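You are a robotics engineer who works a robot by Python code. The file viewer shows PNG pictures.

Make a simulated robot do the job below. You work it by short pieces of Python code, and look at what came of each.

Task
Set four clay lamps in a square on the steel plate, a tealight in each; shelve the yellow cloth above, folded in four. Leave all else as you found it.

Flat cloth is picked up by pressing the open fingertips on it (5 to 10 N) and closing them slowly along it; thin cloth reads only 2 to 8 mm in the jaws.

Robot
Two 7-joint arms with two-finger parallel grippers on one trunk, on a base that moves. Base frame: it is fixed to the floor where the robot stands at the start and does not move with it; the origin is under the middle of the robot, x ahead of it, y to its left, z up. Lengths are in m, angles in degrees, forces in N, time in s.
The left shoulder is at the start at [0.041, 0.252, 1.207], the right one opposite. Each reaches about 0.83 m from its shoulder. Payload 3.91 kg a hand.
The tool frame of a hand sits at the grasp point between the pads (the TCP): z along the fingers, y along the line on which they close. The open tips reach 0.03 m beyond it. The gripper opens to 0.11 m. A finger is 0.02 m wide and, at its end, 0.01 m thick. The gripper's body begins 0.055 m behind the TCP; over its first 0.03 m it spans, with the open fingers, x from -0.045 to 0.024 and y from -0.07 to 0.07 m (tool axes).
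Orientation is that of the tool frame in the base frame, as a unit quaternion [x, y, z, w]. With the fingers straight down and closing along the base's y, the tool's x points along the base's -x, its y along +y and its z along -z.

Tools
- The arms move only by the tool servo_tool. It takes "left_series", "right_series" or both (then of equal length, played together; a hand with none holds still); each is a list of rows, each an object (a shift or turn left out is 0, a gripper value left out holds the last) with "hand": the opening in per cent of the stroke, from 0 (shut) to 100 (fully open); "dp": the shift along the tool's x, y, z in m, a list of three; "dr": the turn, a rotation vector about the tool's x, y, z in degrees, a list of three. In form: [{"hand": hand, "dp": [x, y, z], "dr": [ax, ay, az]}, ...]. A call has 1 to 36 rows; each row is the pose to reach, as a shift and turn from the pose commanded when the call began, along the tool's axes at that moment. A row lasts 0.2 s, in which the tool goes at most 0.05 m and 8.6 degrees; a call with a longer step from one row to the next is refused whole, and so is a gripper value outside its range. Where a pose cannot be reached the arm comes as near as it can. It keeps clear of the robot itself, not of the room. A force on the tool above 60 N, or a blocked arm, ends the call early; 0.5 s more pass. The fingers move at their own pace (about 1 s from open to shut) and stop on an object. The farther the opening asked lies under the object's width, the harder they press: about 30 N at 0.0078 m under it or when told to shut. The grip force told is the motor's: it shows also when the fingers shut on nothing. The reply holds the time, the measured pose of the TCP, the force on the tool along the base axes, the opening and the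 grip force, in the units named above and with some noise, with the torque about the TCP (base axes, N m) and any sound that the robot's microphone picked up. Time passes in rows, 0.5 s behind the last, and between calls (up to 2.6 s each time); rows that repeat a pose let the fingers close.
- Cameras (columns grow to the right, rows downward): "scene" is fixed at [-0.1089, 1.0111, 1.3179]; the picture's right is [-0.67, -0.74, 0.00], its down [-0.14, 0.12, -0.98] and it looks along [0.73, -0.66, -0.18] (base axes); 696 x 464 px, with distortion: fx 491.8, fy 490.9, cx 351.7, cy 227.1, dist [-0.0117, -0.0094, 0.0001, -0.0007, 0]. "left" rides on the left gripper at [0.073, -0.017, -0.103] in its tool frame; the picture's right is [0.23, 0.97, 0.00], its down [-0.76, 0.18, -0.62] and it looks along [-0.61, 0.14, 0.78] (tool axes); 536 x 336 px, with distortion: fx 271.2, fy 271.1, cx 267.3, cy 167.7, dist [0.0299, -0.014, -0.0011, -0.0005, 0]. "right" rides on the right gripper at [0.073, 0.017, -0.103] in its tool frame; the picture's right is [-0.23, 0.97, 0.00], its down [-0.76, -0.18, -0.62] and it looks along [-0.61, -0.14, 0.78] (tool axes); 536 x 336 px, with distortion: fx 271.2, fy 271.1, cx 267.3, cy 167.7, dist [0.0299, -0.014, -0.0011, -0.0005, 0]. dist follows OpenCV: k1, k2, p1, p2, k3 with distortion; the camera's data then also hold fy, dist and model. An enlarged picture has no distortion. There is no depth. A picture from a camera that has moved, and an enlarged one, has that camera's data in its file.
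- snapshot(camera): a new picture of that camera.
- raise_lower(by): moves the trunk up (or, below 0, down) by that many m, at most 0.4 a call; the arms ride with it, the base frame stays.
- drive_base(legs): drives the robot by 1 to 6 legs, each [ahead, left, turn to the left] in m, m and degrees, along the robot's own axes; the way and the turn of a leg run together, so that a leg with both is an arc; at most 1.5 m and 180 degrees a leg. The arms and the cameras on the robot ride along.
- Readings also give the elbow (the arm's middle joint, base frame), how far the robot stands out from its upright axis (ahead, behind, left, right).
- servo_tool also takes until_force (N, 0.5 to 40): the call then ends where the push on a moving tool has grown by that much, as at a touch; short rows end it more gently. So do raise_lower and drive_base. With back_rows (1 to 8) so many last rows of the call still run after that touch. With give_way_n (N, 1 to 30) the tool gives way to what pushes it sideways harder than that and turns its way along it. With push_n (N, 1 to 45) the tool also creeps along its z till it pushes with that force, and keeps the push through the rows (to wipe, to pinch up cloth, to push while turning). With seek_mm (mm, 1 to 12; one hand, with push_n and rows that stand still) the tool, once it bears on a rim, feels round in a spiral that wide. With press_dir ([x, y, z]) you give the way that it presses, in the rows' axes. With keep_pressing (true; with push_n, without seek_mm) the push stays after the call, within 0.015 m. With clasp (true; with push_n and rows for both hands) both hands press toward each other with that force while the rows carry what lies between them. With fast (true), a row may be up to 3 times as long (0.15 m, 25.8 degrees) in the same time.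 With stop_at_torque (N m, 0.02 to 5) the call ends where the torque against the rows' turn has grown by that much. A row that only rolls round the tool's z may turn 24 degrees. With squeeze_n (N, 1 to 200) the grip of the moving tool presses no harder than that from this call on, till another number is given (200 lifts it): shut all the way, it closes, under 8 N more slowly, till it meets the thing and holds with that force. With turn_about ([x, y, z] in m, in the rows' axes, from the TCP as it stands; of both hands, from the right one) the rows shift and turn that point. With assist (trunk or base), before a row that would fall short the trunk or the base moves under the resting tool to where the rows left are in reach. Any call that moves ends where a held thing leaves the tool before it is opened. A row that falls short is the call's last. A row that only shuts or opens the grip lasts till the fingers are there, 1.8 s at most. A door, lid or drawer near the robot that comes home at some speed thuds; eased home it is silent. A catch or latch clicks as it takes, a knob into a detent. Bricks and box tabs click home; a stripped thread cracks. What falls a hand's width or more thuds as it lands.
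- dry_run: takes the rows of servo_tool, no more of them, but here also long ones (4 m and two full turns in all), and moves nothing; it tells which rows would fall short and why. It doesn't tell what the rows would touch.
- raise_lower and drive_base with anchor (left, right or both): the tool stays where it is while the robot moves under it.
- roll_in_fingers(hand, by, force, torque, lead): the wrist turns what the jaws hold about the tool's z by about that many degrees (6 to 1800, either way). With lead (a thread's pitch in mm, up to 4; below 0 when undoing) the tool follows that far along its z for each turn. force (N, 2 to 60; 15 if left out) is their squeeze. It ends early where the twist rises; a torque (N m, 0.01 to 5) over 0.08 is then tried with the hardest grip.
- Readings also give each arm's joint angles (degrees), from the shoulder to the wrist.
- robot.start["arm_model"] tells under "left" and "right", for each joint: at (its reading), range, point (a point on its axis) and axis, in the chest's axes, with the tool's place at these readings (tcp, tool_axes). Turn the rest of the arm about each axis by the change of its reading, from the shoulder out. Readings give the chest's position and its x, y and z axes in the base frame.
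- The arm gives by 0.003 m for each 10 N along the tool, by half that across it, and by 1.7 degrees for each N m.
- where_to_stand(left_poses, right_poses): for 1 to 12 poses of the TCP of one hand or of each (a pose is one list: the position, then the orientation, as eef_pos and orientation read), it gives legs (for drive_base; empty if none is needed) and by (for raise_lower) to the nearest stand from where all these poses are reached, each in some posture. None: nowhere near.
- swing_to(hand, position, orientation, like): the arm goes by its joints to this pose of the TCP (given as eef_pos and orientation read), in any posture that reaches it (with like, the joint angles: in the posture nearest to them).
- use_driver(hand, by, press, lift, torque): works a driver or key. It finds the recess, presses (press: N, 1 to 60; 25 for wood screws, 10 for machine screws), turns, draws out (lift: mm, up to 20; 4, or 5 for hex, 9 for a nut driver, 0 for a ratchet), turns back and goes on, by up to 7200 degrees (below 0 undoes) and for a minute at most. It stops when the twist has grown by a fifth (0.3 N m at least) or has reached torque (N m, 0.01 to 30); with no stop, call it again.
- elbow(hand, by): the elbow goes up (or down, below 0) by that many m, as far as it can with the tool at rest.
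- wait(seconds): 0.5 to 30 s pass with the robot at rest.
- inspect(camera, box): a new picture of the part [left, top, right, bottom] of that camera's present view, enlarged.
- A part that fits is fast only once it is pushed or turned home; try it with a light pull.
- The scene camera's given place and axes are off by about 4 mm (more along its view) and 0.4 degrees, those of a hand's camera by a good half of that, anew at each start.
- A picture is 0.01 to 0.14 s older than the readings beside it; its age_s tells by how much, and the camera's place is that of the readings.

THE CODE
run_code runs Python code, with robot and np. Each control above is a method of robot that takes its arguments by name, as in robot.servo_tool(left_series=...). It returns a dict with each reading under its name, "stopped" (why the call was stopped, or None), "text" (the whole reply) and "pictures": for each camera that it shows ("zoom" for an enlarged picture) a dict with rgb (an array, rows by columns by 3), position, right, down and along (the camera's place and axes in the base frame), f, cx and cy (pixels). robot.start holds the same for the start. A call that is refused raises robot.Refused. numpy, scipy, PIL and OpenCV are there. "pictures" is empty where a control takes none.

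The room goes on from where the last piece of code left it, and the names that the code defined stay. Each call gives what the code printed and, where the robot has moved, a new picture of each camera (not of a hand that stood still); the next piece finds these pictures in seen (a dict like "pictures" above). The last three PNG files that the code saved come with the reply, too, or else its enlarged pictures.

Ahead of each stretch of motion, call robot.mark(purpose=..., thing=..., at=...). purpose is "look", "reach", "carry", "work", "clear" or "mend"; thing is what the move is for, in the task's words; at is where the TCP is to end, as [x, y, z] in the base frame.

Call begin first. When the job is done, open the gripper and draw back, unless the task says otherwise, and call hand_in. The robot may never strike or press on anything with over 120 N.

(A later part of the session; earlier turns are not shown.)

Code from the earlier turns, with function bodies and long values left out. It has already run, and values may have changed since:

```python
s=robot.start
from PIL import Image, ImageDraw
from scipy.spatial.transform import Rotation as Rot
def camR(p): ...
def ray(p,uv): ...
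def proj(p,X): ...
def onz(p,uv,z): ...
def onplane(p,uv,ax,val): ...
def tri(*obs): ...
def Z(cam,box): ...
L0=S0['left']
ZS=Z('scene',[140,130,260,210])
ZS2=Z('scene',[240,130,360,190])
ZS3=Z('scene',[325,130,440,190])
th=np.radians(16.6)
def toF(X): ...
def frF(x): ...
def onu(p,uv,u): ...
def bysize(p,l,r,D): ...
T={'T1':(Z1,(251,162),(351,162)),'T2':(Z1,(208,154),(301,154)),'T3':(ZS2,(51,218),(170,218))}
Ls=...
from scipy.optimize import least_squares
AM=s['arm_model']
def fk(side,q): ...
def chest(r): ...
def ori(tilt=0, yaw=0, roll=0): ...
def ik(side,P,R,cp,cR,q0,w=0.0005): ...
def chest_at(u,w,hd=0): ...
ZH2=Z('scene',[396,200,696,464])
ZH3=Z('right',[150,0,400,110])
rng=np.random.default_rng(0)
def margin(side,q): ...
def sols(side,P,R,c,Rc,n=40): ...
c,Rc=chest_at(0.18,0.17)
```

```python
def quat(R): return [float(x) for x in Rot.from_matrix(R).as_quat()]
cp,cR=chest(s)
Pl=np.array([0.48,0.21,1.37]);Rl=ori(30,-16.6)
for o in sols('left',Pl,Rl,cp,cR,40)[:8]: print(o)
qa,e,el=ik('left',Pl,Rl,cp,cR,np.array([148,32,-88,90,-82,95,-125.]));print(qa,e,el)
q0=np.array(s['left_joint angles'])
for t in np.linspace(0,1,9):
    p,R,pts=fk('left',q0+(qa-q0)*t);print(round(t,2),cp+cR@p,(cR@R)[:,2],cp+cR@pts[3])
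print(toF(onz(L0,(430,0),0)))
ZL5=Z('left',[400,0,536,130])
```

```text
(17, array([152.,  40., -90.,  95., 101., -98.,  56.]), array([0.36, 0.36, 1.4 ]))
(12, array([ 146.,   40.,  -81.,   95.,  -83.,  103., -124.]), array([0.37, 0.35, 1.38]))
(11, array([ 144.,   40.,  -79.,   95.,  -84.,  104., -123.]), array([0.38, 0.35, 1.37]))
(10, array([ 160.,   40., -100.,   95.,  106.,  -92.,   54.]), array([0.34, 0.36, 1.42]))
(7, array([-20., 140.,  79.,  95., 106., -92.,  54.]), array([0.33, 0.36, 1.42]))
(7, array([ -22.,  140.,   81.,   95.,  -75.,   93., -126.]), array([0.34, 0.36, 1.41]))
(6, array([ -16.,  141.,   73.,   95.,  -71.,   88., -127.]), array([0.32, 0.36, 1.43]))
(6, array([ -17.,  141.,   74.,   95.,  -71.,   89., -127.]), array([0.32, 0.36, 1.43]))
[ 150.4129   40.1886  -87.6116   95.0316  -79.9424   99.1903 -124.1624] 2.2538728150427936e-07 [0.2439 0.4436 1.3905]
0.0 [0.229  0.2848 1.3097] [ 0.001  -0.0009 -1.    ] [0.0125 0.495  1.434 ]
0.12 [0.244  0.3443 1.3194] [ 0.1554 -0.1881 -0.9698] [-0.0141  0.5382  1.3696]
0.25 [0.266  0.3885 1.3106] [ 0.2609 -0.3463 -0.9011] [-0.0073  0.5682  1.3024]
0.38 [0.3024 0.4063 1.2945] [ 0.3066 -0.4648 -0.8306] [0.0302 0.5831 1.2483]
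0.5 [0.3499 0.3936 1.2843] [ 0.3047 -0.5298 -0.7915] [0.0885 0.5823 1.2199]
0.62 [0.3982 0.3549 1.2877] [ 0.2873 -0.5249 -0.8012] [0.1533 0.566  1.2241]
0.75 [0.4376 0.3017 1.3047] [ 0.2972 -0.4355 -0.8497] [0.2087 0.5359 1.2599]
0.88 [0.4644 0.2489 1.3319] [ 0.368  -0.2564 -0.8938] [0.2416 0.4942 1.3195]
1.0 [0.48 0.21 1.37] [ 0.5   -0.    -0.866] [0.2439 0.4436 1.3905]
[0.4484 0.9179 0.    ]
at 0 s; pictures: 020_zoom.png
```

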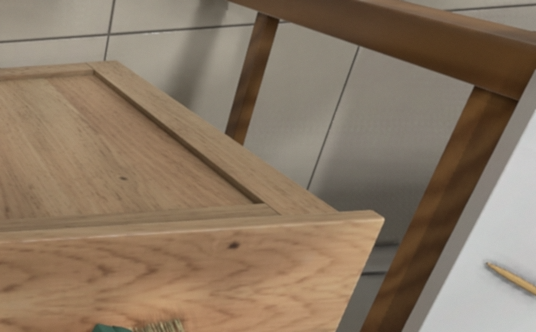

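```python
from scipy.spatial.transform import Slerp
LAST=dict(s);CMD={}
def meas(side,r=None):
    r=r or LAST
    return np.array(r[side+'_eef_pos'],float),Rot.from_quat(r[side+'_orientation']).as_matrix()
def sync(*sides):
    for sd in sides or ('left','right'): CMD[sd]=meas(sd)
sync()
def upd(r):
    LAST.update({k:v for k,v in r.items() if k not in('pictures',)});return r
def rep(r=None,sides=('left','right')):
    r=r or LAST
    print('t',r.get('time_s'),'stopped',r.get('stopped'))
    for sd in sides:
        if sd+'_eef_pos' in r:
            print(sd,'F',toF(r[sd+'_eef_pos']),'force',r[sd+'_force'],'w',r[sd+'_gripper_width'],'gf',r[sd+'_grip_force'],'q',r[sd+'_joint angles'],'elb',toF(r[sd+'_elbow']).round(2))
    ex=[l for l in r['text'].split('\n') if not l.startswith(('left_','right_','time_s','chest axes'))]
    print(' | '.join(ex))
def dense(side,wps,start=None):
    # wps: (posF, R or None, hand or None, blend radius)
    P0,R0=start or CMD[side]
    Ps=[P0];Rs=[R0];Hs=[LAST[side+'_gripper_width']/0.0011];Bs=[0];hs=False
    for wp in wps:
        wp=list(wp)+[None]*(4-len(wp))
        Ps.append(frF(wp[0]));Rs.append(wp[1] if wp[1] is not None else Rs[-1]);Hs.append(wp[2] if wp[2] is not None else Hs[-1]);Bs.append(0.04 if wp[3] is None else wp[3])
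        hs=hs or wp[2] is not None
    Ps=np.array(Ps);n=len(Ps);RR=Rot.from_matrix(np.array(Rs));sl=Slerp(np.arange(n),RR)
    seg=np.linalg.norm(np.diff(Ps,axis=0),axis=1)
    ts=np.linspace(0,n-1,200*(n-1)+1)
    P=np.stack([np.interp(ts,np.arange(n),Ps[:,k]) for k in range(3)],1)
    for i in range(1,n-1):
        b=min(Bs[i],seg[i-1]*0.5,seg[i]*0.5)
        if b<1e-4: continue
        ta=i-b/seg[i-1];tb=i+b/seg[i]
        A=Ps[i]+(Ps[i-1]-Ps[i])*b/seg[i-1];B=Ps[i]+(Ps[i+1]-Ps[i])*b/seg[i]
        m=(ts>=ta)&(ts<=tb);tt=ts[m];x=np.where(tt<i,0.5*(tt-ta)/(i-ta),0.5+0.5*(tt-i)/(tb-i))[:,None]
        P[m]=(1-x)**2*A+2*x*(1-x)*Ps[i]+x*x*B
    return ts,P,sl,(np.interp(ts,np.arange(n),Hs) if hs else None)
def plan(side,wps,v=0.042,acc=0.014,n=None,start=None,vend=0.004,vstart=0.006):
    ts,P,sl,H=dense(side,wps,start)
    Rr=sl(ts);da=(Rr[1:]*Rr[:-1].inv()).magnitude()
    ds=np.maximum(np.linalg.norm(np.diff(P,axis=0),axis=1),np.degrees(da)*0.05/8.6)+1e-9
    S=np.r_[0,np.cumsum(ds)];Lt=S[-1]
    vv=np.minimum(v,np.minimum(np.sqrt(vstart**2+2*acc*S),np.sqrt(vend**2+2*acc*0.6*(Lt-S))))
    T=np.r_[0,np.cumsum(ds/((vv[1:]+vv[:-1])/2))]
    N=max(int(np.ceil(T[-1])),1,n or 1)
    tk=np.linspace(0,T[-1],N+1)[1:]
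    tq=np.interp(tk,T,ts)
    Pq=np.stack([np.interp(tq,ts,P[:,k]) for k in range(3)],1);Rq=sl(np.clip(tq,0,ts[-1])).as_matrix()
    Hq=np.interp(tq,ts,H) if H is not None else [None]*N
    return [(Pq[i],Rq[i],Hq[i]) for i in range(N)]
def torows(side,path):
    P0,R0=CMD[side];rows=[]
    for P,R,h in path:
        row={'dp':[float(x) for x in R0.T@(P-P0)],'dr':[float(x) for x in Rot.from_matrix(R0.T@R).as_rotvec(degrees=True)]}
        if h is not None: row['hand']=float(np.clip(h,0,100))
        rows.append(row)
    return rows
def run(left=None,right=None,dry=False,quiet=False,**kw):
    paths={k:list(v) for k,v in (('left',left),('right',right)) if v}
    N=max(len(v) for v in paths.values())
    for v in paths.values(): v+= [(v[-1][0],v[-1][1],None)]*(N-len(v))
    if dry:
        st=max(1,int(np.ceil(N/36)))
        r=robot.dry_run(**{k+'_series':torows(k,v[::-1][::st][::-1]) for k,v in paths.items()});print('dry',N,r['text']);return r
    nch=int(np.ceil(N/36));cut=np.linspace(0,N,nch+1).astype(int)
    for a,b in zip(cut[:-1],cut[1:]):
        r=upd(robot.servo_tool(**{k+'_series':torows(k,v[a:b]) for k,v in paths.items()},**kw))
        for k,v in paths.items():
            P,R,_=v[b-1];Pm,Rm=meas(k)
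            if r['stopped'] or np.linalg.norm(Pm-P)>0.006 or kw.get('push_n'): CMD[k]=(Pm,R if Rot.from_matrix(Rm@R.T).magnitude()<0.02 else Rm)
            else: CMD[k]=(P,R)
        if r['stopped']: break
    if not quiet: rep(r,list(paths))
    return r
def mark(p,t,xF): robot.mark(purpose=p,thing=t,at=[round(float(x),4) for x in frF(xF)])
Pr=toF([0.47,-0.10,1.37])
pr=plan('right',[(Pr,ori(30,-16.6))])
run(right=pr,dry=True)
mark('reach','clay lamp',Pr)
r=run(right=pr)
Pl=np.array([0.48,0.24,1.37])
mark('reach','clay lamp',toF(Pl))
r=upd(robot.swing_to(hand='left',position=list(Pl),orientation=quat(Rl),like=[150,42,-88,95,-80,99,-124]));sync('left');rep(r)
```

```text
dry 9 every row is in reach
t 2.3 stopped None
right F [ 0.4227 -0.2306  1.3688] force [0.2, 0.4, 0.7] w 0.1101 gf 0.2 q [148.0, 25.3, -83.7, 91.2, 99.3, -99.8, 67.2] elb [ 0.16 -0.43  1.41]
right joints allow a turn about the tool's z of: [110.0, -240.0] | trunk travel left (down, up): [-0.463, 0.051] | robot x, y, heading: [-0.0014, -0.0003, -0.0] | stands out: [0.494, 0.28, 0.575, 0.435] | chest position: [0.0215, -0.0, 1.2139]
Traceback (most recent call last):
  File "code12", line 85, in <module>
    r=upd(robot.swing_to(hand='left',position=list(Pl),orientation=quat(Rl),like=[150,42,-88,95,-80,99,-124]));sync('left');rep(r)
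          ~~~~~~~~~~~~~~^^^^^^^^^^^^^^^^^^^^^^^^^^^^^^^^^^^^^^^^^^^^^^^^^^^^^^^^^^^^^^^^^^^^^^^^^^^^^^^^^^^^^
Refused: it found no way there; nothing moved
at 2 s; pictures: scene, right
```

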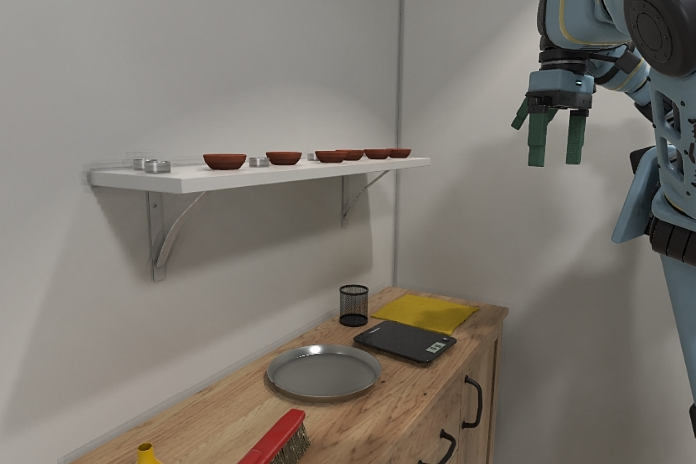

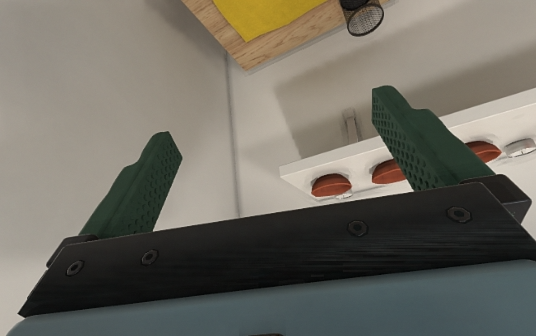

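```python
R1=seen['right']
ZA=Z('right',[270,140,410,220])
ZB=Z('right',[436,100,536,180])
pl=plan('left',[(toF([0.48,0.24,1.37]),Rl)])
run(left=pl,dry=True)
pl2=plan('left',[(toF([0.48,0.24,1.37]),Rl),(toF([0.45,0.15,1.0]),Rl),(toF([0.60,0.05,0.84]),Rl)])
run(left=pl2,dry=True)
```

```text
dry 10 every row is in reach
dry 24 left hand would fall short: row 18, 19, 20, 21, 22, 23, 24 (row 18: joint 1, 2 at its end (1 is at the shoulder); short by 0.017 m and 0.0 degrees; another posture of the arm reaches the last pose; with assist the robot looks for a place from which the rows are in reach)
at 2 s; pictures: scene, 025_zoom.png, 026_zoom.png
```

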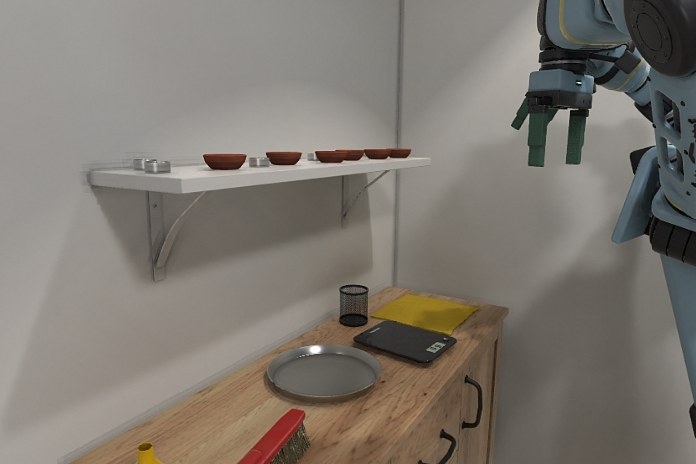

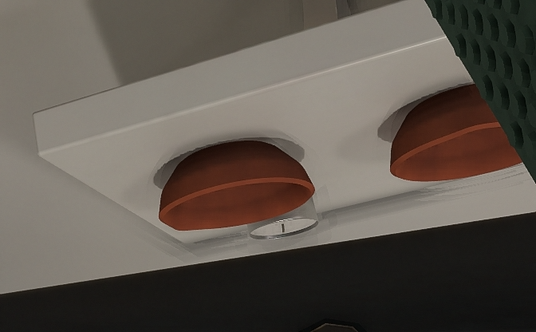

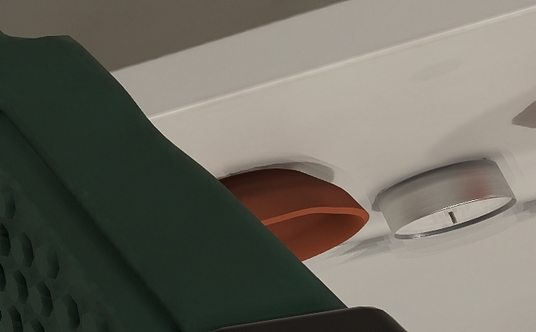

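```python
for n,a,b in [('L6',(ZS3,(443,164)),(ZA,(237,204))),('shelf corner',(ZS3,(636,218)),(ZA,(38,155))),('shelf corner b',(ZS3,(636,262)),(ZA,(34,114))),('T4',(ZS2,(431,193)),(ZB,(453,217))),('L4',(ZS3,(150,172)),(ZB,(290,237)))]:
    X,e=tri(a,b);print(n,toF(X),e)
print('T5',toF(onz(ZA,(283,230),1.277)))
cp,cR=chest(LAST)
q0=np.array(LAST['left_joint angles'])
for Pl,tl in [([0.50,0.30,1.36],35),([0.52,0.26,1.35],35),([0.50,0.34,1.34],40)]:
  for seed in ([140,42,-80,90,-85,95,-125.],):
    qa,e,el=ik('left',np.array(Pl),ori(tl,-16.6),cp,cR,np.array(seed));print(Pl,qa.round(0),round(e,4),el)
    tr=np.array([cp+cR@fk('left',q0+(qa-q0)*t)[0] for t in np.linspace(0,1,21)])
    d=np.array(Pl)-tr[0];d/=np.linalg.norm(d);dv=(tr-tr[0])-np.outer((tr-tr[0])@d,d)
    print('  dev',np.linalg.norm(dv,axis=1).max(),'minz',tr[:,2].min())
```

```text
L6 [ 0.8067 -0.2874  1.2821] [0.0017, 0.0017]
shelf corner [ 0.7374 -0.358   1.2557] [0.0018, 0.0018]
shelf corner b [ 0.7366 -0.3568  1.2351] [0.0023, 0.0023]
T4 [0.8853 0.0152 1.2765] [0.0011, 0.0011]
L4 [ 0.8257 -0.0522  1.2839] [0.0017, 0.0017]
T5 [ 0.9067 -0.2862  1.277 ]
[0.5, 0.3, 1.36] [ 143.   52.  -81.   97.  -89.   99. -135.] 0.0 [0.2267 0.4949 1.3417]
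  dev 0.144399828948928 minz 1.2803435388630284
[0.52, 0.26, 1.35] [ 142.   46.  -82.   95.  -91.   97. -131.] 0.0 [0.2493 0.4711 1.349 ]
  dev 0.15247154508162616 minz 1.2725725777881018
[0.5, 0.34, 1.34] [ 141.   60.  -81.  103.  -93.   94. -137.] 0.0 [0.2003 0.5253 1.3141]
  dev 0.13319904464710886 minz 1.2750155196231945
at 2 s; pictures: none, as the robot has not moved
```

```python
done=False
for Pl,tl,like in [([0.50,0.30,1.36],38,[146,52,-84,98,-88,96,-134]),([0.50,0.34,1.36],40,[148,58,-86,101,-90,92,-137]),([0.50,0.34,1.34],40,[141,60,-81,103,-93,94,-137]),([0.46,0.34,1.30],40,[135,60,-75,112,-93,100,-130]),([0.50,0.30,1.36],38,[146,52,-84,98,92,-96,46])]:
    mark('reach','clay lamp',toF(Pl))
    try:
        r=upd(robot.swing_to(hand='left',position=list(Pl),orientation=quat(ori(tl,-16.6)),like=like));sync('left');rep(r);done=True;print(Pl,tl);break
    except robot.Refused as e: print(Pl,'refused',e)
```

```text
[0.5, 0.3, 1.36] refused it found no way there; nothing moved
t 3.9 stopped None
left F [0.5755 0.1831 1.3598] force [0.2, 0.4, -0.6] w 0.1099 gf 0.1 q [7.3, 133.8, 35.9, 99.7, -65.9, 64.5, -144.6] elb [0.24 0.43 1.44]
right F [ 0.4216 -0.2294  1.3695] force [-0.9, -0.4, 0.1] w 0.1101 gf 0.0 q [148.1, 25.2, -83.7, 91.1, 99.3, -100.0, 67.2] elb [ 0.16 -0.43  1.41]
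trunk travel left (down, up): [-0.463, 0.051] | robot x, y, heading: [-0.0015, -0.0003, -0.0] | stands out: [0.527, 0.28, 0.561, 0.434] | chest position: [0.0212, -0.0001, 1.2137]
[0.5, 0.34, 1.36] 40
at 4 s; pictures: scene, left
```

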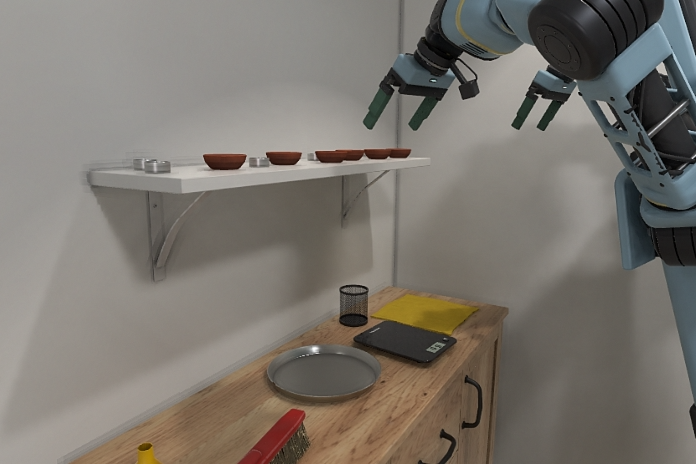

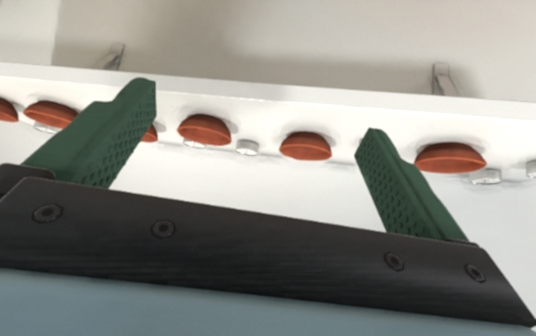

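```python
L1p=seen['left']
ZC=Z('left',[400,115,536,205])
ZD=Z('left',[140,85,350,190])
ZE=Z('left',[0,70,120,150])
```

```text
at 4 s; pictures: 033_zoom.png, 034_zoom.png, 035_zoom.png
```

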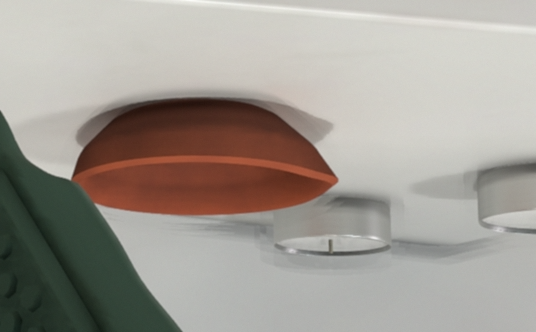

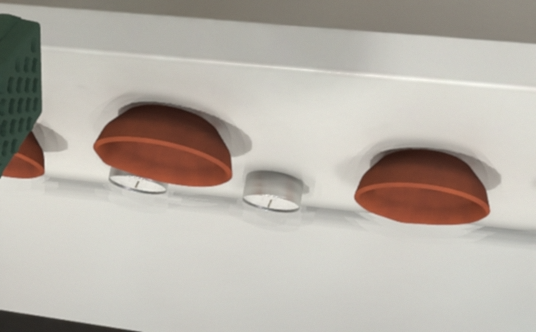

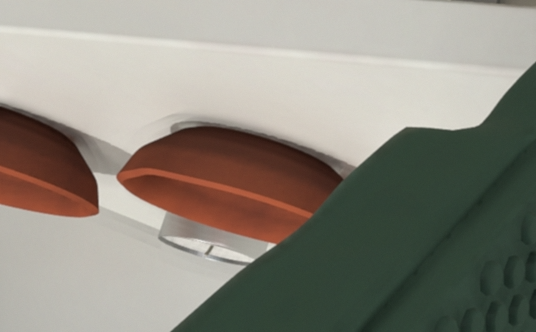

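```python
lc={'a':(ZC,(204,183)),'b':(ZD,(422,203)),'c':(ZD,(163,160)),'e':(ZE,(228,205))}
for k,(p,uv) in lc.items(): print('lamp',k,toF(onz(p,uv,1.283)))
tc={'a':(ZC,(332,243)),'b':(ZD,(271,203)),'c':(ZD,(138,184)),'e':(ZE,(209,250)),'f':(L1p,(534,172))}
for k,(p,uv) in tc.items(): print('tea',k,toF(onz(p,uv,1.277)))
print('--')
for k,(p,uv) in lc.items():
    for kk,(pp,l,rr) in Ls.items():
        X,e=tri((p,uv),(pp,((l[0]+rr[0])/2,(l[1]+rr[1])/2)))
        if e[0]<0.003 and 0.74<toF(X)[0]<0.95: 
            o,a=ray(pp,l);_,b=ray(pp,rr);print(k,kk,toF(X),e,'D',2*np.sin(np.arccos(a@b)/2)*np.linalg.norm(X-o))
for k,(p,uv) in tc.items():
    for kk,(pp,l,rr) in T.items():
        X,e=tri((p,uv),(pp,((l[0]+rr[0])/2,(l[1]+rr[1])/2)))
        if e[0]<0.003 and 0.74<toF(X)[0]<0.97: 
            o,a=ray(pp,l);_,b=ray(pp,rr);print(k,kk,toF(X),e,'D',2*np.sin(np.arccos(a@b)/2)*np.linalg.norm(X-o))
print('edge',[toF(onz(L1p,uv,1.26)) for uv in [(0,76),(200,97),(400,111),(535,119)]])
```

```text
lamp a [0.8111 0.3793 1.283 ]
lamp b [0.825 0.199 1.283]
lamp c [0.7978 0.0592 1.283 ]
lamp e [ 0.8032 -0.1843  1.283 ]
tea a [0.8944 0.4698 1.277 ]
tea b [0.8831 0.102  1.277 ]
tea c [0.8734 0.0144 1.277 ]
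tea e [ 0.8929 -0.2855  1.277 ]
tea f [0.8243 0.4822 1.277 ]
--
a L1 [0.8136 0.3806 1.2837] [0.0014, 0.0014] D 0.07319914613884416
b L2 [0.8302 0.1992 1.2826] [0.0011, 0.0011] D 0.07424811304341077
c L3 [0.8084 0.0554 1.2812] [0.0016, 0.0016] D 0.07444746294389888
a T1 [0.8853 0.4642 1.2772] [0.0021, 0.0021] D 0.04050807104380583
a T2 [0.9014 0.4742 1.2769] [0.0018, 0.0018] D 0.03730897682015835
edge [array([ 0.7227, -0.1824,  1.26  ]), array([0.7294, 0.0733, 1.26  ]), array([0.7222, 0.2881, 1.26  ]), array([0.7165, 0.4036, 1.26  ])]
at 4 s; pictures: none, as the robot has not moved
```

```python
cp,cR=chest(LAST)
q0=np.array(LAST['left_joint angles']);p0=np.array(LAST['left_eef_pos'])
for Pl,tl in [([0.54,0.12,1.37],30),([0.55,0.16,1.36],30),([0.50,0.12,1.36],35),([0.52,0.2,1.2],35)]:
    print(Pl)
    for o in sols('left',np.array(Pl),ori(tl,-16.6),cp,cR,40)[:30:3]:
        qa=o[1]
        tr=np.array([cp+cR@fk('left',q0+(qa-q0)*t)[0] for t in np.linspace(0,1,21)])
        d=np.array(Pl)-tr[0];Ld=np.linalg.norm(d);d/=Ld;dv=(tr-tr[0])-np.outer(np.clip((tr-tr[0])@d,0,Ld),d)
        print('  ',o[0],qa,'dev',np.linalg.norm(dv,axis=1).max().round(3),'minz',tr[:,2].min().round(3))
```

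```text
[0.54, 0.12, 1.37]
   15 [ 143.   23.  -83.   77.  -88.  100. -125.] dev 0.254 minz 1.216
   9 [ 137.   21.  -73.   77.   85. -106.   55.] dev 0.321 minz 1.355
   6 [ 164.   19. -117.   77.  -62.   79. -130.] dev 0.236 minz 1.219
   0 [ 129.   18.  -59.   77.   73. -115.   53.] dev 0.343 minz 1.345
   0 [ 128.   18.  -58.   77.   73. -115.   53.] dev 0.343 minz 1.341
[0.55, 0.16, 1.36]
   22 [ 148.   28.  -93.   80.  -82.   93. -128.] dev 0.25 minz 1.218
   16 [ 154.   27. -103.   80.  105.  -87.   50.] dev 0.275 minz 1.351
   0 [ 126.   23.  -57.   80.   72. -115.   49.] dev 0.343 minz 1.338
   0 [ 126.   23.  -57.   80.   72. -115.   49.] dev 0.343 minz 1.338
[0.5, 0.12, 1.36]
   21 [149.  28. -89.  93.  95. -94.  65.] dev 0.255 minz 1.358
   0 [ 128.   23.  -59.   93.   75. -115.   63.] dev 0.295 minz 1.36
   0 [ 128.   23.  -59.   93.   75. -115.   63.] dev 0.295 minz 1.36
   0 [ 170.   24. -119.   93.  114.  -73.   59.] dev 0.206 minz 1.358
[0.52, 0.2, 1.2]
   29 [ 129.   46.  -89.  113. -103.   86. -113.] dev 0.242 minz 1.159
   21 [ 118.   45.  -75.  113. -108.   94. -115.] dev 0.245 minz 1.156
   8 [ 102.   39.  -55.  113.   63. -107.   60.] dev 0.211 minz 1.196
   1 [-14. 146.  44. 113.  96. -53.  69.] dev 0.19 minz 1.202
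   1 [-13. 146.  43. 113.  97. -52.  69.] dev 0.189 minz 1.205
   0 [ 170.   30. -142.  113.  -80.   48. -112.] dev 0.217 minz 1.175
   0 [  94.   34.  -43.  113.   56. -115.   55.] dev 0.228 minz 1.201
   0 [ 170.   30. -142.  113.  100.  -48.   68.] dev 0.111 minz 1.201
at 4 s; pictures: none, as the robot has not moved
```

```python
def swingeval(side,q0,qa,cp,cR):
    tr=np.array([cp+cR@fk(side,q0+(qa-q0)*t)[0] for t in np.linspace(0,1,15)])
    d=tr[-1]-tr[0];Ld=np.linalg.norm(d);d/=Ld;dv=(tr-tr[0])-np.outer(np.clip((tr-tr[0])@d,0,Ld),d)
    return np.linalg.norm(dv,axis=1).max(),min(tr[0,2],tr[-1,2])-tr[:,2].min(),tr
res=[]
for x in (0.42,0.5):
 for y in (0.2,0.28,0.36):
  for z in (1.36,1.28,1.2):
   for tl in (35,50):
    for j1 in (120,140,155):
     for wr in ([-85,90,-125],[95,-90,55]):
      qa,e,el=ik('left',np.array([x,y,z]),ori(tl,-16.6),cp,cR,np.array([j1,45,-80-(j1-140)*1.3,100]+wr,float))
      if e<1e-3 and margin('left',qa)>12:
        dev,sink,tr=swingeval('left',q0,qa,cp,cR)
        if dev<0.19 and sink<0.04: res.append((round(dev,3),round(sink,3),(x,y,z,tl),qa.round(0)))
for a in sorted(res,key=lambda a:(-a[2][2],a[0]))[:40]: print(a)
```

```text
(np.float64(0.149), np.float64(0.017), (0.42, 0.36, 1.28, 50), array([ 116.,   79.,  -55.,  131., -100.,   90., -131.]))
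(np.float64(0.163), np.float64(0.0), (0.5, 0.2, 1.28, 50), array([ 149.,   48., -100.,  120.,   76.,  -78.,   74.]))
(np.float64(0.169), np.float64(0.024), (0.42, 0.36, 1.28, 50), array([ 139.,   81.,  -80.,  131.,  -98.,   85., -130.]))
(np.float64(0.173), np.float64(0.033), (0.42, 0.36, 1.28, 35), array([ 140.,   74.,  -81.,  121.,  -88.,   96., -133.]))
(np.float64(0.175), np.float64(0.0), (0.5, 0.2, 1.28, 50), array([136.,  48., -85., 120.,  71., -87.,  71.]))
(np.float64(0.181), np.float64(0.03), (0.42, 0.36, 1.28, 50), array([ 156.,   81.,  -99.,  131.,  -97.,   82., -130.]))
(np.float64(0.182), np.float64(0.038), (0.42, 0.36, 1.28, 35), array([ 157.,   74.,  -99.,  121.,  -85.,   91., -133.]))
(np.float64(0.184), np.float64(0.0), (0.5, 0.28, 1.28, 50), array([ 150.,   61., -102.,  120.,   76.,  -76.,   62.]))
(np.float64(0.185), np.float64(0.0), (0.42, 0.2, 1.28, 35), array([156.,  49., -98., 123.,  97., -87.,  73.]))
(np.float64(0.117), np.float64(0.0), (0.5, 0.2, 1.2, 50), array([ 140.,   50., -104.,  127.,   63.,  -76.,   82.]))
(np.float64(0.126), np.float64(0.0), (0.5, 0.2, 1.2, 50), array([127.,  51., -89., 127.,  60., -84.,  78.]))
(np.float64(0.135), np.float64(0.0), (0.5, 0.28, 1.2, 50), array([ 142.,   64., -106.,  128.,   65.,  -71.,   69.]))
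(np.float64(0.139), np.float64(0.0), (0.5, 0.2, 1.2, 50), array([110.,  49., -69., 127.,  56., -94.,  71.]))
(np.float64(0.142), np.float64(0.0), (0.5, 0.28, 1.2, 50), array([127.,  65., -88., 128.,  63., -77.,  66.]))
(np.float64(0.147), np.float64(0.0), (0.5, 0.28, 1.2, 50), array([107.,  63., -65., 128.,  59., -86.,  61.]))
(np.float64(0.151), np.float64(0.0), (0.5, 0.2, 1.2, 35), array([ 143.,   47., -104.,  117.,   83.,  -77.,   72.]))
(np.float64(0.163), np.float64(0.003), (0.42, 0.36, 1.2, 35), array([ 110.,   79.,  -61.,  130.,  -97.,   91., -131.]))
(np.float64(0.165), np.float64(0.0), (0.5, 0.2, 1.2, 35), array([131.,  48., -89., 117.,  78., -86.,  70.]))
(np.float64(0.17), np.float64(0.0), (0.5, 0.36, 1.2, 50), array([105.,  75., -64., 125.,  65., -76.,  49.]))
(np.float64(0.174), np.float64(0.0), (0.5, 0.28, 1.2, 35), array([ 144.,   59., -106.,  118.,   83.,  -76.,   60.]))
(np.float64(0.176), np.float64(0.0), (0.5, 0.36, 1.2, 50), array([128.,  76., -89., 125.,  67., -71.,  52.]))
(np.float64(0.176), np.float64(0.0), (0.5, 0.36, 1.2, 50), array([ 144.,   76., -108.,  125.,   68.,  -67.,   54.]))
(np.float64(0.182), np.float64(0.007), (0.42, 0.36, 1.2, 35), array([ 133.,   80.,  -86.,  130.,  -95.,   87., -130.]))
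(np.float64(0.184), np.float64(0.0), (0.5, 0.2, 1.2, 35), array([114.,  46., -70., 117.,  72., -98.,  67.]))
(np.float64(0.186), np.float64(0.0), (0.5, 0.28, 1.2, 35), array([130.,  60., -89., 118.,  79., -84.,  58.]))
at 4 s; pictures: none, as the robot has not moved
```

```python
for Pl,tl in [([0.48,0.16,1.28],45),([0.48,0.16,1.25],45),([0.46,0.16,1.27],40),([0.48,0.18,1.22],40)]:
    print(Pl,tl)
    so=sols('left',np.array(Pl),ori(tl,-16.6),cp,cR,50)
    print('  branch A:',[(o[0]) for o in so if o[1][1]>90])
    for o in [o for o in so if o[1][1]<90 and o[0]>8][::2]:
        dev,sink,tr=swingeval('left',q0,o[1],cp,cR);print('  ',o[0],o[1],round(dev,3),round(sink,3),'maxu',toF(tr)[:,0].max().round(2),'miny',tr[:,1].min().round(2))
```

```text
[0.48, 0.16, 1.28] 45
  branch A: [9, 8, 8, 2, 2, 1, 1, 1, 1, 1, 1, 0, 0, 0, 0, 0, 0]
   26 [141.  42. -88. 118.  79. -89.  76.] 0.178 0.0 maxu 0.65 miny 0.16
   23 [ 136.   42.  -83.  118. -103.   92. -104.] 0.216 0.065 maxu 0.58 miny 0.16
   21 [ 149.   41.  -98.  118.  -98.   82. -102.] 0.212 0.06 maxu 0.58 miny 0.16
   17 [ 153.   41. -103.  118.  -96.   79. -102.] 0.211 0.057 maxu 0.58 miny 0.16
[0.48, 0.16, 1.25] 45
  branch A: [9, 6, 2, 2, 1, 1, 1, 1, 1, 1, 0, 0, 0, 0, 0]
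   22 [142.  43. -94. 122.  77. -84.  80.] 0.151 0.0 maxu 0.65 miny 0.16
   22 [139.  43. -90. 122.  75. -87.  79.] 0.156 0.0 maxu 0.65 miny 0.16
   22 [ 141.   43.  -93.  122. -104.   86. -100.] 0.216 0.05 maxu 0.58 miny 0.16
   13 [ 157.   40. -112.  122.   82.  -72.   82.] 0.129 0.0 maxu 0.63 miny 0.14
[0.46, 0.16, 1.27] 40
  branch A: [9, 9, 1, 1, 1, 1, 0, 0, 0, 0, 0, 0]
   23 [147.  42. -94. 120.  87. -86.  78.] 0.17 0.0 maxu 0.64 miny 0.16
   18 [134.  41. -79. 120.  81. -97.  76.] 0.183 0.0 maxu 0.65 miny 0.16
   14 [ 129.   40.  -73.  120. -101.  101. -104.] 0.211 0.063 maxu 0.58 miny 0.16
   13 [ 127.   40.  -71.  120.   78. -102.   75.] 0.189 0.0 maxu 0.66 miny 0.16
   10 [ 160.   40. -109.  120.   92.  -76.   78.] 0.152 0.0 maxu 0.63 miny 0.15
[0.48, 0.18, 1.22] 40
  branch A: [13, 12, 12, 11, 10, 9, 7, 5, 4, 4, 2, 1, 1, 1, 1, 0, 0]
   22 [128.  46. -82. 122.  75. -92.  75.] 0.159 0.0 maxu 0.66 miny 0.18
at 4 s; pictures: none, as the robot has not moved
```

```python
Pl=np.array([0.46,0.14,1.25]);Rl=ori(43,-16.6)
qa,e,el=ik('left',Pl,Rl,cp,cR,np.array([144,40,-95,122,80,-85,82.]));print(qa,e)
dev,sink,tr=swingeval('left',q0,qa,cp,cR);print(dev,sink);print(toF(tr).round(2))
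mark('reach','clay lamp',toF(Pl))
try:
    r=upd(robot.swing_to(hand='left',position=list(Pl),orientation=quat(Rl),like=[float(x) for x in qa]));sync('left');rep(r)
except robot.Refused as e: print('refused',e)
```

```text
[144.4344  39.5473 -94.4844 122.6953  80.6205 -85.433   83.7194] 6.136428102742009e-08
0.149444629974675 0.0
[[ 0.58  0.18  1.36]
 [ 0.57  0.21  1.38]
 [ 0.56  0.23  1.4 ]
 [ 0.56  0.25  1.42]
 [ 0.56  0.27  1.44]
 [ 0.57  0.29  1.45]
 [ 0.59  0.3   1.45]
 [ 0.61  0.29  1.44]
 [ 0.63  0.25  1.42]
 [ 0.64  0.2   1.4 ]
 [ 0.63  0.13  1.38]
 [ 0.6   0.06  1.35]
 [ 0.56  0.01  1.31]
 [ 0.52 -0.01  1.28]
 [ 0.48  0.    1.25]]
t 10.0 stopped None
left F [0.4811 0.003  1.2506] force [-0.2, 0.5, -0.1] w 0.1099 gf 0.0 q [144.3, 39.6, -93.7, 122.9, 80.4, -86.2, 83.8] elb [0.38 0.35 1.37]
right F [ 0.4212 -0.2298  1.3695] force [0.0, -0.9, -0.1] w 0.1101 gf 0.1 q [149.4, 25.1, -84.7, 90.8, 100.2, -99.4, 67.0] elb [ 0.16 -0.43  1.41]
trunk travel left (down, up): [-0.463, 0.051] | robot x, y, heading: [-0.0014, -0.0003, -0.0] | stands out: [0.494, 0.28, 0.505, 0.433] | chest position: [0.0223, 0.0014, 1.211]
at 10 s; pictures: scene, left
```

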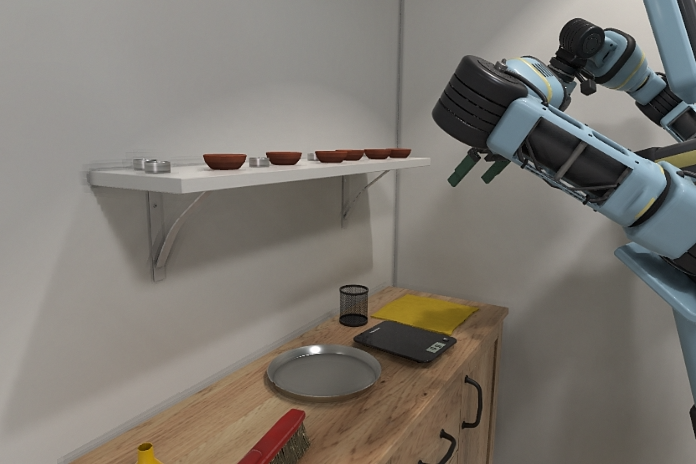

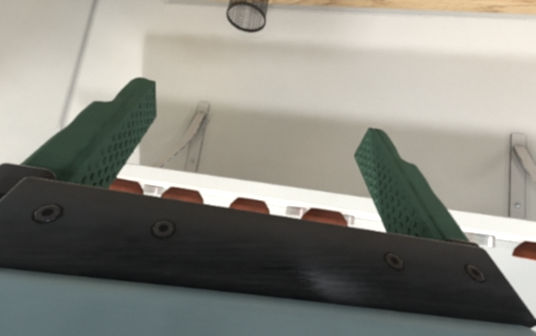

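```python
def leg_to(u,w,hd=0):
    x,y,h=LAST['robot x, y, heading'];tgt=frF([u,w,0])[:2]
    hr=np.radians(h);ph=th+np.radians(hd)-hr
    d=np.array([[np.cos(hr),np.sin(hr)],[-np.sin(hr),np.cos(hr)]])@(tgt-[x,y])
    if abs(ph)<1e-4: a=d
    else: a=np.linalg.solve(np.array([[np.sin(ph)/ph,-(1-np.cos(ph))/ph],[(1-np.cos(ph))/ph,np.sin(ph)/ph]]),d)
    return [float(a[0]),float(a[1]),float(np.degrees(ph))]
c,Rc=chest_at(0.185,0.19)
for sd,lst in (('left',[(0.812,0.38,1.30,30),(0.828,0.2,1.30,30),(0.826,0.49,1.30,30),(0.81,0.29,1.30,30),(0.63,0.3,1.3,30),(0.63,0.25,1.0,30),(0.79,0.22,0.84,30)]),('right',[(0.803,0.057,1.30,30),(0.83,-0.06,1.30,30),(0.87,0.102,1.30,35),(0.865,0.014,1.30,35),(0.63,0.05,1.3,30),(0.63,0.05,1.0,30),(0.79,0.12,0.84,30)])):
    q=np.array(LAST[sd+'_joint angles'])
    for x in lst:
        q,e,el=ik(sd,frF(x[:3]),ori(x[3]),c,Rc,q);print(sd,x,q.round(0),round(e,3),toF(el).round(2))
Pl=toF([0.53,0.19,1.36])
pl=plan('left',[(Pl,ori(30,-16.6))]);run(left=pl,dry=True)
mark('reach','clay lamp',Pl);run(left=pl)
lg=leg_to(0.185,0.19);print(lg)
mark('reach','clay lamp',[0.185+0.53,0.38,1.36])
r=upd(robot.drive_base(legs=[lg]));sync();rep(r);print(toF([*r['robot x, y, heading'][:2],0]))
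```

```text
left (0.812, 0.38, 1.3, 30) [137.  27. -92.  71.  90. -87.  43.] 0.0 [0.5  0.57 1.35]
left (0.828, 0.2, 1.3, 30) [136.  -2. -92.  43.  90. -87.  46.] 0.0 [0.52 0.4  1.36]
left (0.826, 0.49, 1.3, 30) [137.  37. -92.  67.  90. -87.  30.] 0.0 [0.48 0.62 1.34]
left (0.81, 0.29, 1.3, 30) [137.  16. -92.  65.  90. -88.  49.] 0.0 [0.52 0.5  1.36]
left (0.63, 0.3, 1.3, 30) [146.  32. -87. 108.  98. -94.  77.] 0.0 [0.46 0.59 1.39]
left (0.63, 0.25, 1.0, 30) [ 116.   24. -106.  122.   59.  -81.  103.] 0.0 [0.54 0.55 1.24]
left (0.79, 0.22, 0.84, 30) [  98.    8. -112.   71.   54.  -56.   82.] 0.0 [0.55 0.46 1.14]
right (0.803, 0.057, 1.3, 30) [138.  21. -92.  70.  90. -88.  49.] 0.0 [ 0.51 -0.15  1.36]
right (0.83, -0.06, 1.3, 30) [137.  31. -92.  66.  90. -86.  35.] 0.0 [ 0.49 -0.21  1.35]
right (0.87, 0.102, 1.3, 35) [135.   7. -93.  47.  87. -81.  41.] 0.0 [ 0.53 -0.07  1.35]
right (0.865, 0.014, 1.3, 35) [135.  20. -93.  58.  87. -81.  38.] 0.0 [ 0.52 -0.15  1.35]
right (0.63, 0.05, 1.3, 30) [148.  37. -90. 110.  99. -93.  74.] 0.0 [ 0.45 -0.24  1.39]
right (0.63, 0.05, 1.0, 30) [ 117.   39. -108.  129.   57.  -78.   97.] 0.0 [ 0.5  -0.25  1.24]
right (0.79, 0.12, 0.84, 30) [  98.   14. -111.   76.   52.  -56.   82.] 0.0 [ 0.55 -0.12  1.14]
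dry 7 every row is in reach
t 11.7 stopped None
left F [0.5613 0.0303 1.3596] force [0.1, -0.4, 1.0] w 0.1099 gf 0.1 q [147.0, 34.0, -89.7, 85.6, 97.3, -95.6, 51.7] elb [0.38 0.32 1.39]
left joints allow a turn about the tool's z of: [220.0, -120.0] | trunk travel left (down, up): [-0.463, 0.051] | robot x, y, heading: [-0.0014, -0.0003, -0.0] | stands out: [0.554, 0.28, 0.481, 0.433] | chest position: [0.0211, -0.0003, 1.2123]
[0.1576139147698247, 0.21556370291622864, 16.6]
t 14.6 stopped None
left F [0.7152 0.3843 1.3588] force [0.1, -0.2, 0.2] w 0.1099 gf 0.0 q [147.0, 34.1, -89.7, 85.8, 97.2, -95.5, 51.9] elb [0.45 0.61 1.39]
right F [0.6557 0.094  1.3701] force [-0.1, 0.5, 0.2] w 0.1101 gf 0.1 q [149.0, 25.2, -84.9, 91.0, 100.1, -99.3, 67.0] elb [ 0.47 -0.17  1.41]
trunk travel left (down, up): [-0.463, 0.051] | robot x, y, heading: [0.1212, 0.2355, 16.6] | stands out: [0.554, 0.28, 0.482, 0.433] | chest position: [0.1434, 0.2434, 1.2132]
[0.1834 0.1911 0.    ]
at 15 s; pictures: scene, right, left
```

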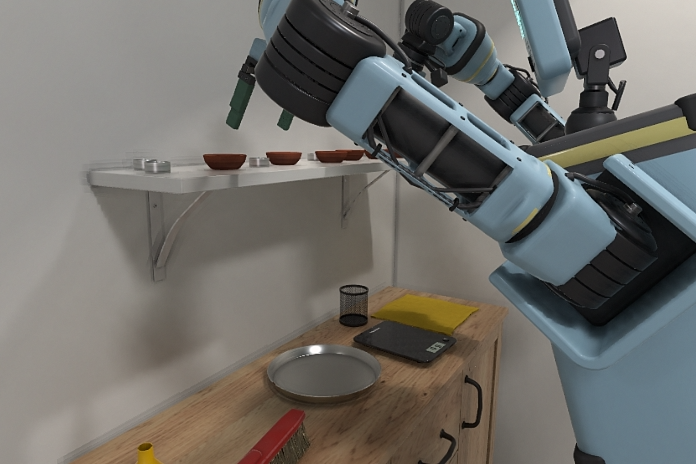

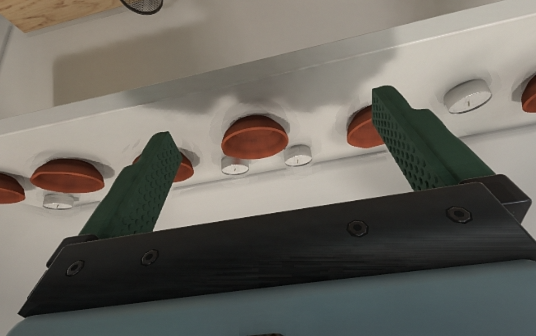

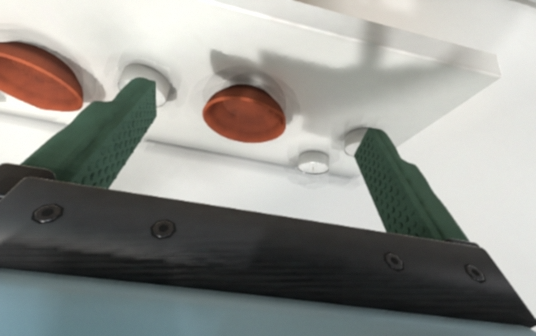

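```python
L2p=seen['left'];R2p=seen['right']
ZF=Z('left',[190,70,345,185])
ZG=Z('right',[205,100,330,190])
ZI=Z('right',[420,60,536,135])
def show(p,name,pts=(),scale=2,circles=()):
    im=Image.fromarray(p['rgb']).resize((p['rgb'].shape[1]*scale,p['rgb'].shape[0]*scale),Image.BICUBIC);d=ImageDraw.Draw(im)
    for X in pts:
        u,v=(proj(p,frF(X))[0]+0.5)*scale;d.line([u-5,v,u+5,v],fill=(0,255,255));d.line([u,v-5,u,v+5],fill=(0,255,255))
    for (cu,cw,cz,rr) in circles:
        a=np.linspace(0,2*np.pi,48,endpoint=False)
        uv=(proj(p,np.array([frF([cu+rr*np.cos(t),cw+rr*np.sin(t),cz]) for t in a]))+0.5)*scale
        for u,v in uv: d.ellipse([u-1,v-1,u+1,v+1],fill=(0,255,0))
    im.save(name)
```

```text
at 15 s; pictures: 042_zoom.png, 043_zoom.png, 044_zoom.png
```

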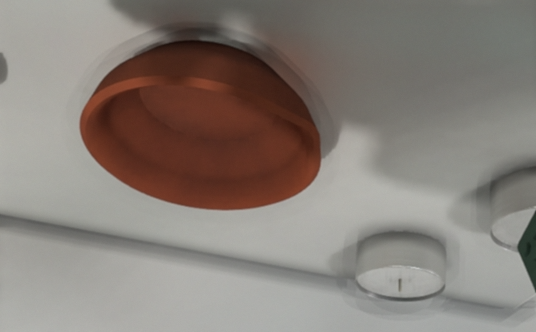

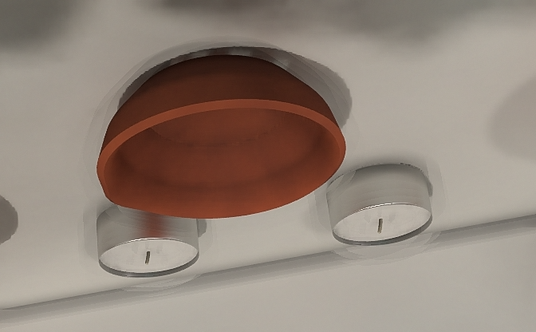

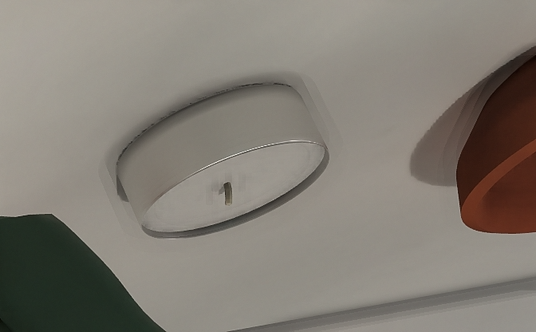

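```python
def circfit(obs,x0,fixz=None,fixr=None):
    # obs: list of (pic, [uv]); horizontal circle u,w,z,r; residual = distance of ray to the circle
    a=np.linspace(0,2*np.pi,720,endpoint=False)
    rays=[ray(p,uv) for p,l in obs for uv in l]
    O=toF(np.array([o for o,v in rays]));V=toF(np.array([v for o,v in rays]))
    def unpack(x):
        x=list(x);u,w=x[:2];x=x[2:]
        z=fixz if fixz is not None else x.pop(0);r=fixr if fixr is not None else x.pop(0);return u,w,z,r
    def f(x):
        u,w,z,r=unpack(x)
        C=np.c_[u+r*np.cos(a),w+r*np.sin(a),np.full(len(a),z)]
        D=C[None]-O[:,None];dd=np.linalg.norm(np.cross(D,V[:,None]),axis=2)
        hit=O+V*((z-O[:,2])/V[:,2])[:,None]
        return dd.min(1)*np.sign(np.hypot(hit[:,0]-u,hit[:,1]-w)-r)
    xi=list(x0[:2])+([] if fixz is not None else [x0[2]])+([] if fixr is not None else [x0[3]])
    r=least_squares(f,xi,diff_step=None,x_scale=0.01,method='lm',jac='2-point')
    return np.array(unpack(r.x)),float(np.sqrt((r.fun**2).mean()))
oL1=(ZF,[(80,122),(95,95),(140,78),(200,79),(260,96),(305,123),(270,204),(220,210),(160,199),(110,173)])
oL1b=(ZC,[(74,180),(120,161),(200,155),(280,162),(250,212),(180,214),(110,205)])
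oL3=(ZG,[(104,150),(135,120),(200,101),(270,100),(325,115),(346,148),(325,184),(270,208),(200,218),(145,214)])
oL3b=(ZD,[(95,150),(130,134),(180,142),(220,160),(200,186),(150,180),(110,167)])
print('L1',circfit([oL1,oL1b],[0.812,0.38,1.283,0.037]),circfit([oL1],[0.812,0.38,1.283,0.037],fixr=0.0365))
print('L3',circfit([oL3,oL3b],[0.803,0.057,1.283,0.037]),circfit([oL3],[0.803,0.057,1.283,0.037],fixr=0.0365))
oT3=(ZI,[(142,225),(170,192),(230,157),(290,140),(327,150),(305,190),(240,222),(175,238)])
oTb=(ZG,[(331,230),(350,211),(385,203),(418,204),(433,217),(415,236),(380,245),(345,243)])
oTc=(ZG,[(98,262),(120,243),(155,237),(185,241),(199,254),(180,271),(145,278),(112,275)])
oT2=(ZF,[(356,281),(375,267),(400,264),(428,268),(446,284),(428,298),(400,302),(372,297)])
for n,o,x in [('T3',oT3,[0.81,0.29]),('Tb',oTb,[0.88,0.1]),('Tc',oTc,[0.87,0.014]),('T2',oT2,[0.897,0.47])]:
    print(n,circfit([o],x+[1.277,0.019],fixr=0.019),circfit([o],x+[1.277,0.019],fixz=1.276))
print('wicks',toF(tri((ZI,(228,203)),(ZS2,(111,219)))[0]),toF(tri((ZG,(379,231)),(ZD,(269,206)))[0]),toF(tri((ZG,(147,264)),(ZD,(136,188)))[0]),toF(tri((ZF,(400,289)),(ZC,(331,250)))[0]))
# lamp profile from the scene camera
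X=frF([0.812,0.38,1.283]);d=(X-ZS['position'])@ZS['along'];k=d/ZS['f'];print('mm/px',k*1000)
print('h',(229-141)*k,'foot D',(572-415)*k*0.97,'rim',(616-365)*k*0.97)
X=frF([0.81,0.29,1.27]);d=(X-ZS2['position'])@ZS2['along'];k=d/ZS2['f'];print('tea h',(271-219)*k,'D',119*k*0.98)
```

```text
L1 (array([0.8122, 0.3743, 1.2852, 0.0369]), 0.0005809636235422803) (array([0.8094, 0.3739, 1.2872, 0.0365]), 0.0002832512845606032)
L3 (array([0.8061, 0.0604, 1.283 , 0.039 ]), 0.0011045469964761113) (array([0.7956, 0.0636, 1.2888, 0.0365]), 0.0003869314010183678)
T3 (array([0.8215, 0.2915, 1.2767, 0.019 ]), 0.0002922182985176259) (array([0.8228, 0.2923, 1.276 , 0.0191]), 0.0002934645258753411)
Tb (array([0.8808, 0.1041, 1.2807, 0.019 ]), 0.0002957546455316854) (array([0.8921, 0.1038, 1.276 , 0.0196]), 0.00030551496144875465)
Tc (array([0.875 , 0.0171, 1.2795, 0.019 ]), 0.0002607625186517978) (array([0.8832, 0.0147, 1.276 , 0.0195]), 0.0002713423810797281)
T2 (array([0.8917, 0.4675, 1.2807, 0.019 ]), 0.00045231463866988753) (array([0.9021, 0.4711, 1.276 , 0.0197]), 0.0004683266743659483)
wicks [0.8196 0.2881 1.2781] [0.8841 0.1018 1.2802] [0.8707 0.0162 1.2819] [0.8955 0.4693 1.2805]
mm/px 0.3012487538863399
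h 0.02650989034199791 foot D 0.045877172729350706 rim 0.07334503410870717
tea h 0.016857039738504193 D 0.037805153352006904
at 15 s; pictures: none, as the robot has not moved
```

```python
def dirF(R): return toF(R[:,2])
def tcp_for(C,R,tipdist=0.010): return np.array(C,float)-(0.03-tipdist)*dirF(R)
R30=ori(30)
gL=tcp_for([0.811,0.374,1.2848],R30);gR=tcp_for([0.799,0.0625,1.2848],R30)
pl=plan('left',[(gL+[-0.025,0,0.035],R30,80),(gL,R30,80)],v=0.03,acc=0.008,n=9)
pr=plan('right',[(gR+[-0.03,0,0.035],R30,80),(gR,R30,80)],v=0.03,acc=0.008,n=9)
run(left=pl,right=pr,dry=True)
mark('reach','clay lamps',gL)
r=run(left=pl,right=pr)
```

```text
dry 9 every row is in reach
t 17.2 stopped None
left F [0.8004 0.3713 1.3019] force [0.6, -0.4, -0.5] w 0.088 gf 0.1 q [139.5, 27.4, -93.7, 73.3, 91.5, -86.9, 45.5] elb [0.49 0.57 1.36]
right F [0.7888 0.0631 1.3013] force [0.3, 0.7, -0.3] w 0.0882 gf 0.0 q [138.2, 22.5, -90.5, 73.8, 89.7, -89.3, 51.6] elb [ 0.51 -0.16  1.36]
left joints allow a turn about the tool's z of: [210.0, -120.0] | right joints allow a turn about the tool's z of: [120.0, -220.0] | trunk travel left (down, up): [-0.463, 0.051] | robot x, y, heading: [0.1212, 0.2357, 16.6] | stands out: [0.64, 0.28, 0.449, 0.42] | chest position: [0.1439, 0.2445, 1.2123]
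at 17 s; pictures: scene, right, left
```

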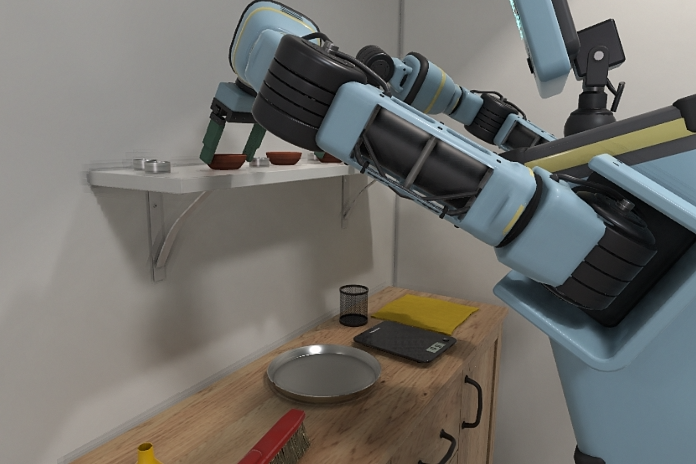

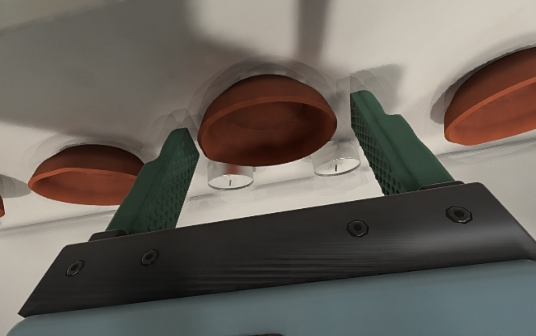

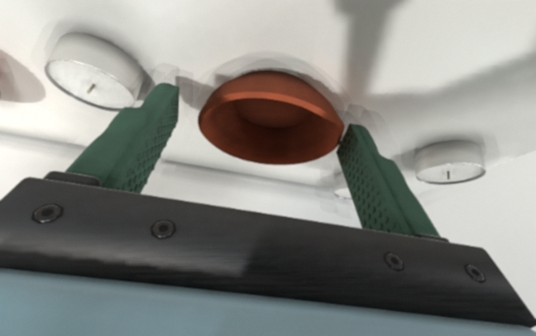

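```python
L3p=seen['left'];R3p=seen['right']
ZJ=Z('left',[150,50,380,190])
ZK=Z('right',[165,55,385,195])
ZM=Z('scene',[170,110,290,190])
show(ZJ,'a.png',circles=[(0.811,0.374,1.2855,0.0365)],pts=[toF(meas('left')[0]+meas('left')[1]@np.array([x,y,0.03])) for x in(-0.01,0.01) for y in (-0.044,0.044)])
show(ZK,'b.png',circles=[(0.799,0.0625,1.2855,0.0365),(0.882,0.103,1.279,0.019),(0.874,0.016,1.279,0.019)],pts=[toF(meas('right')[0]+meas('right')[1]@np.array([x,y,0.03])) for x in(-0.01,0.01) for y in (-0.044,0.044)])
show(ZM,'c.png',scale=1)
```

```text
at 17 s; pictures: a.png, b.png, c.png
```

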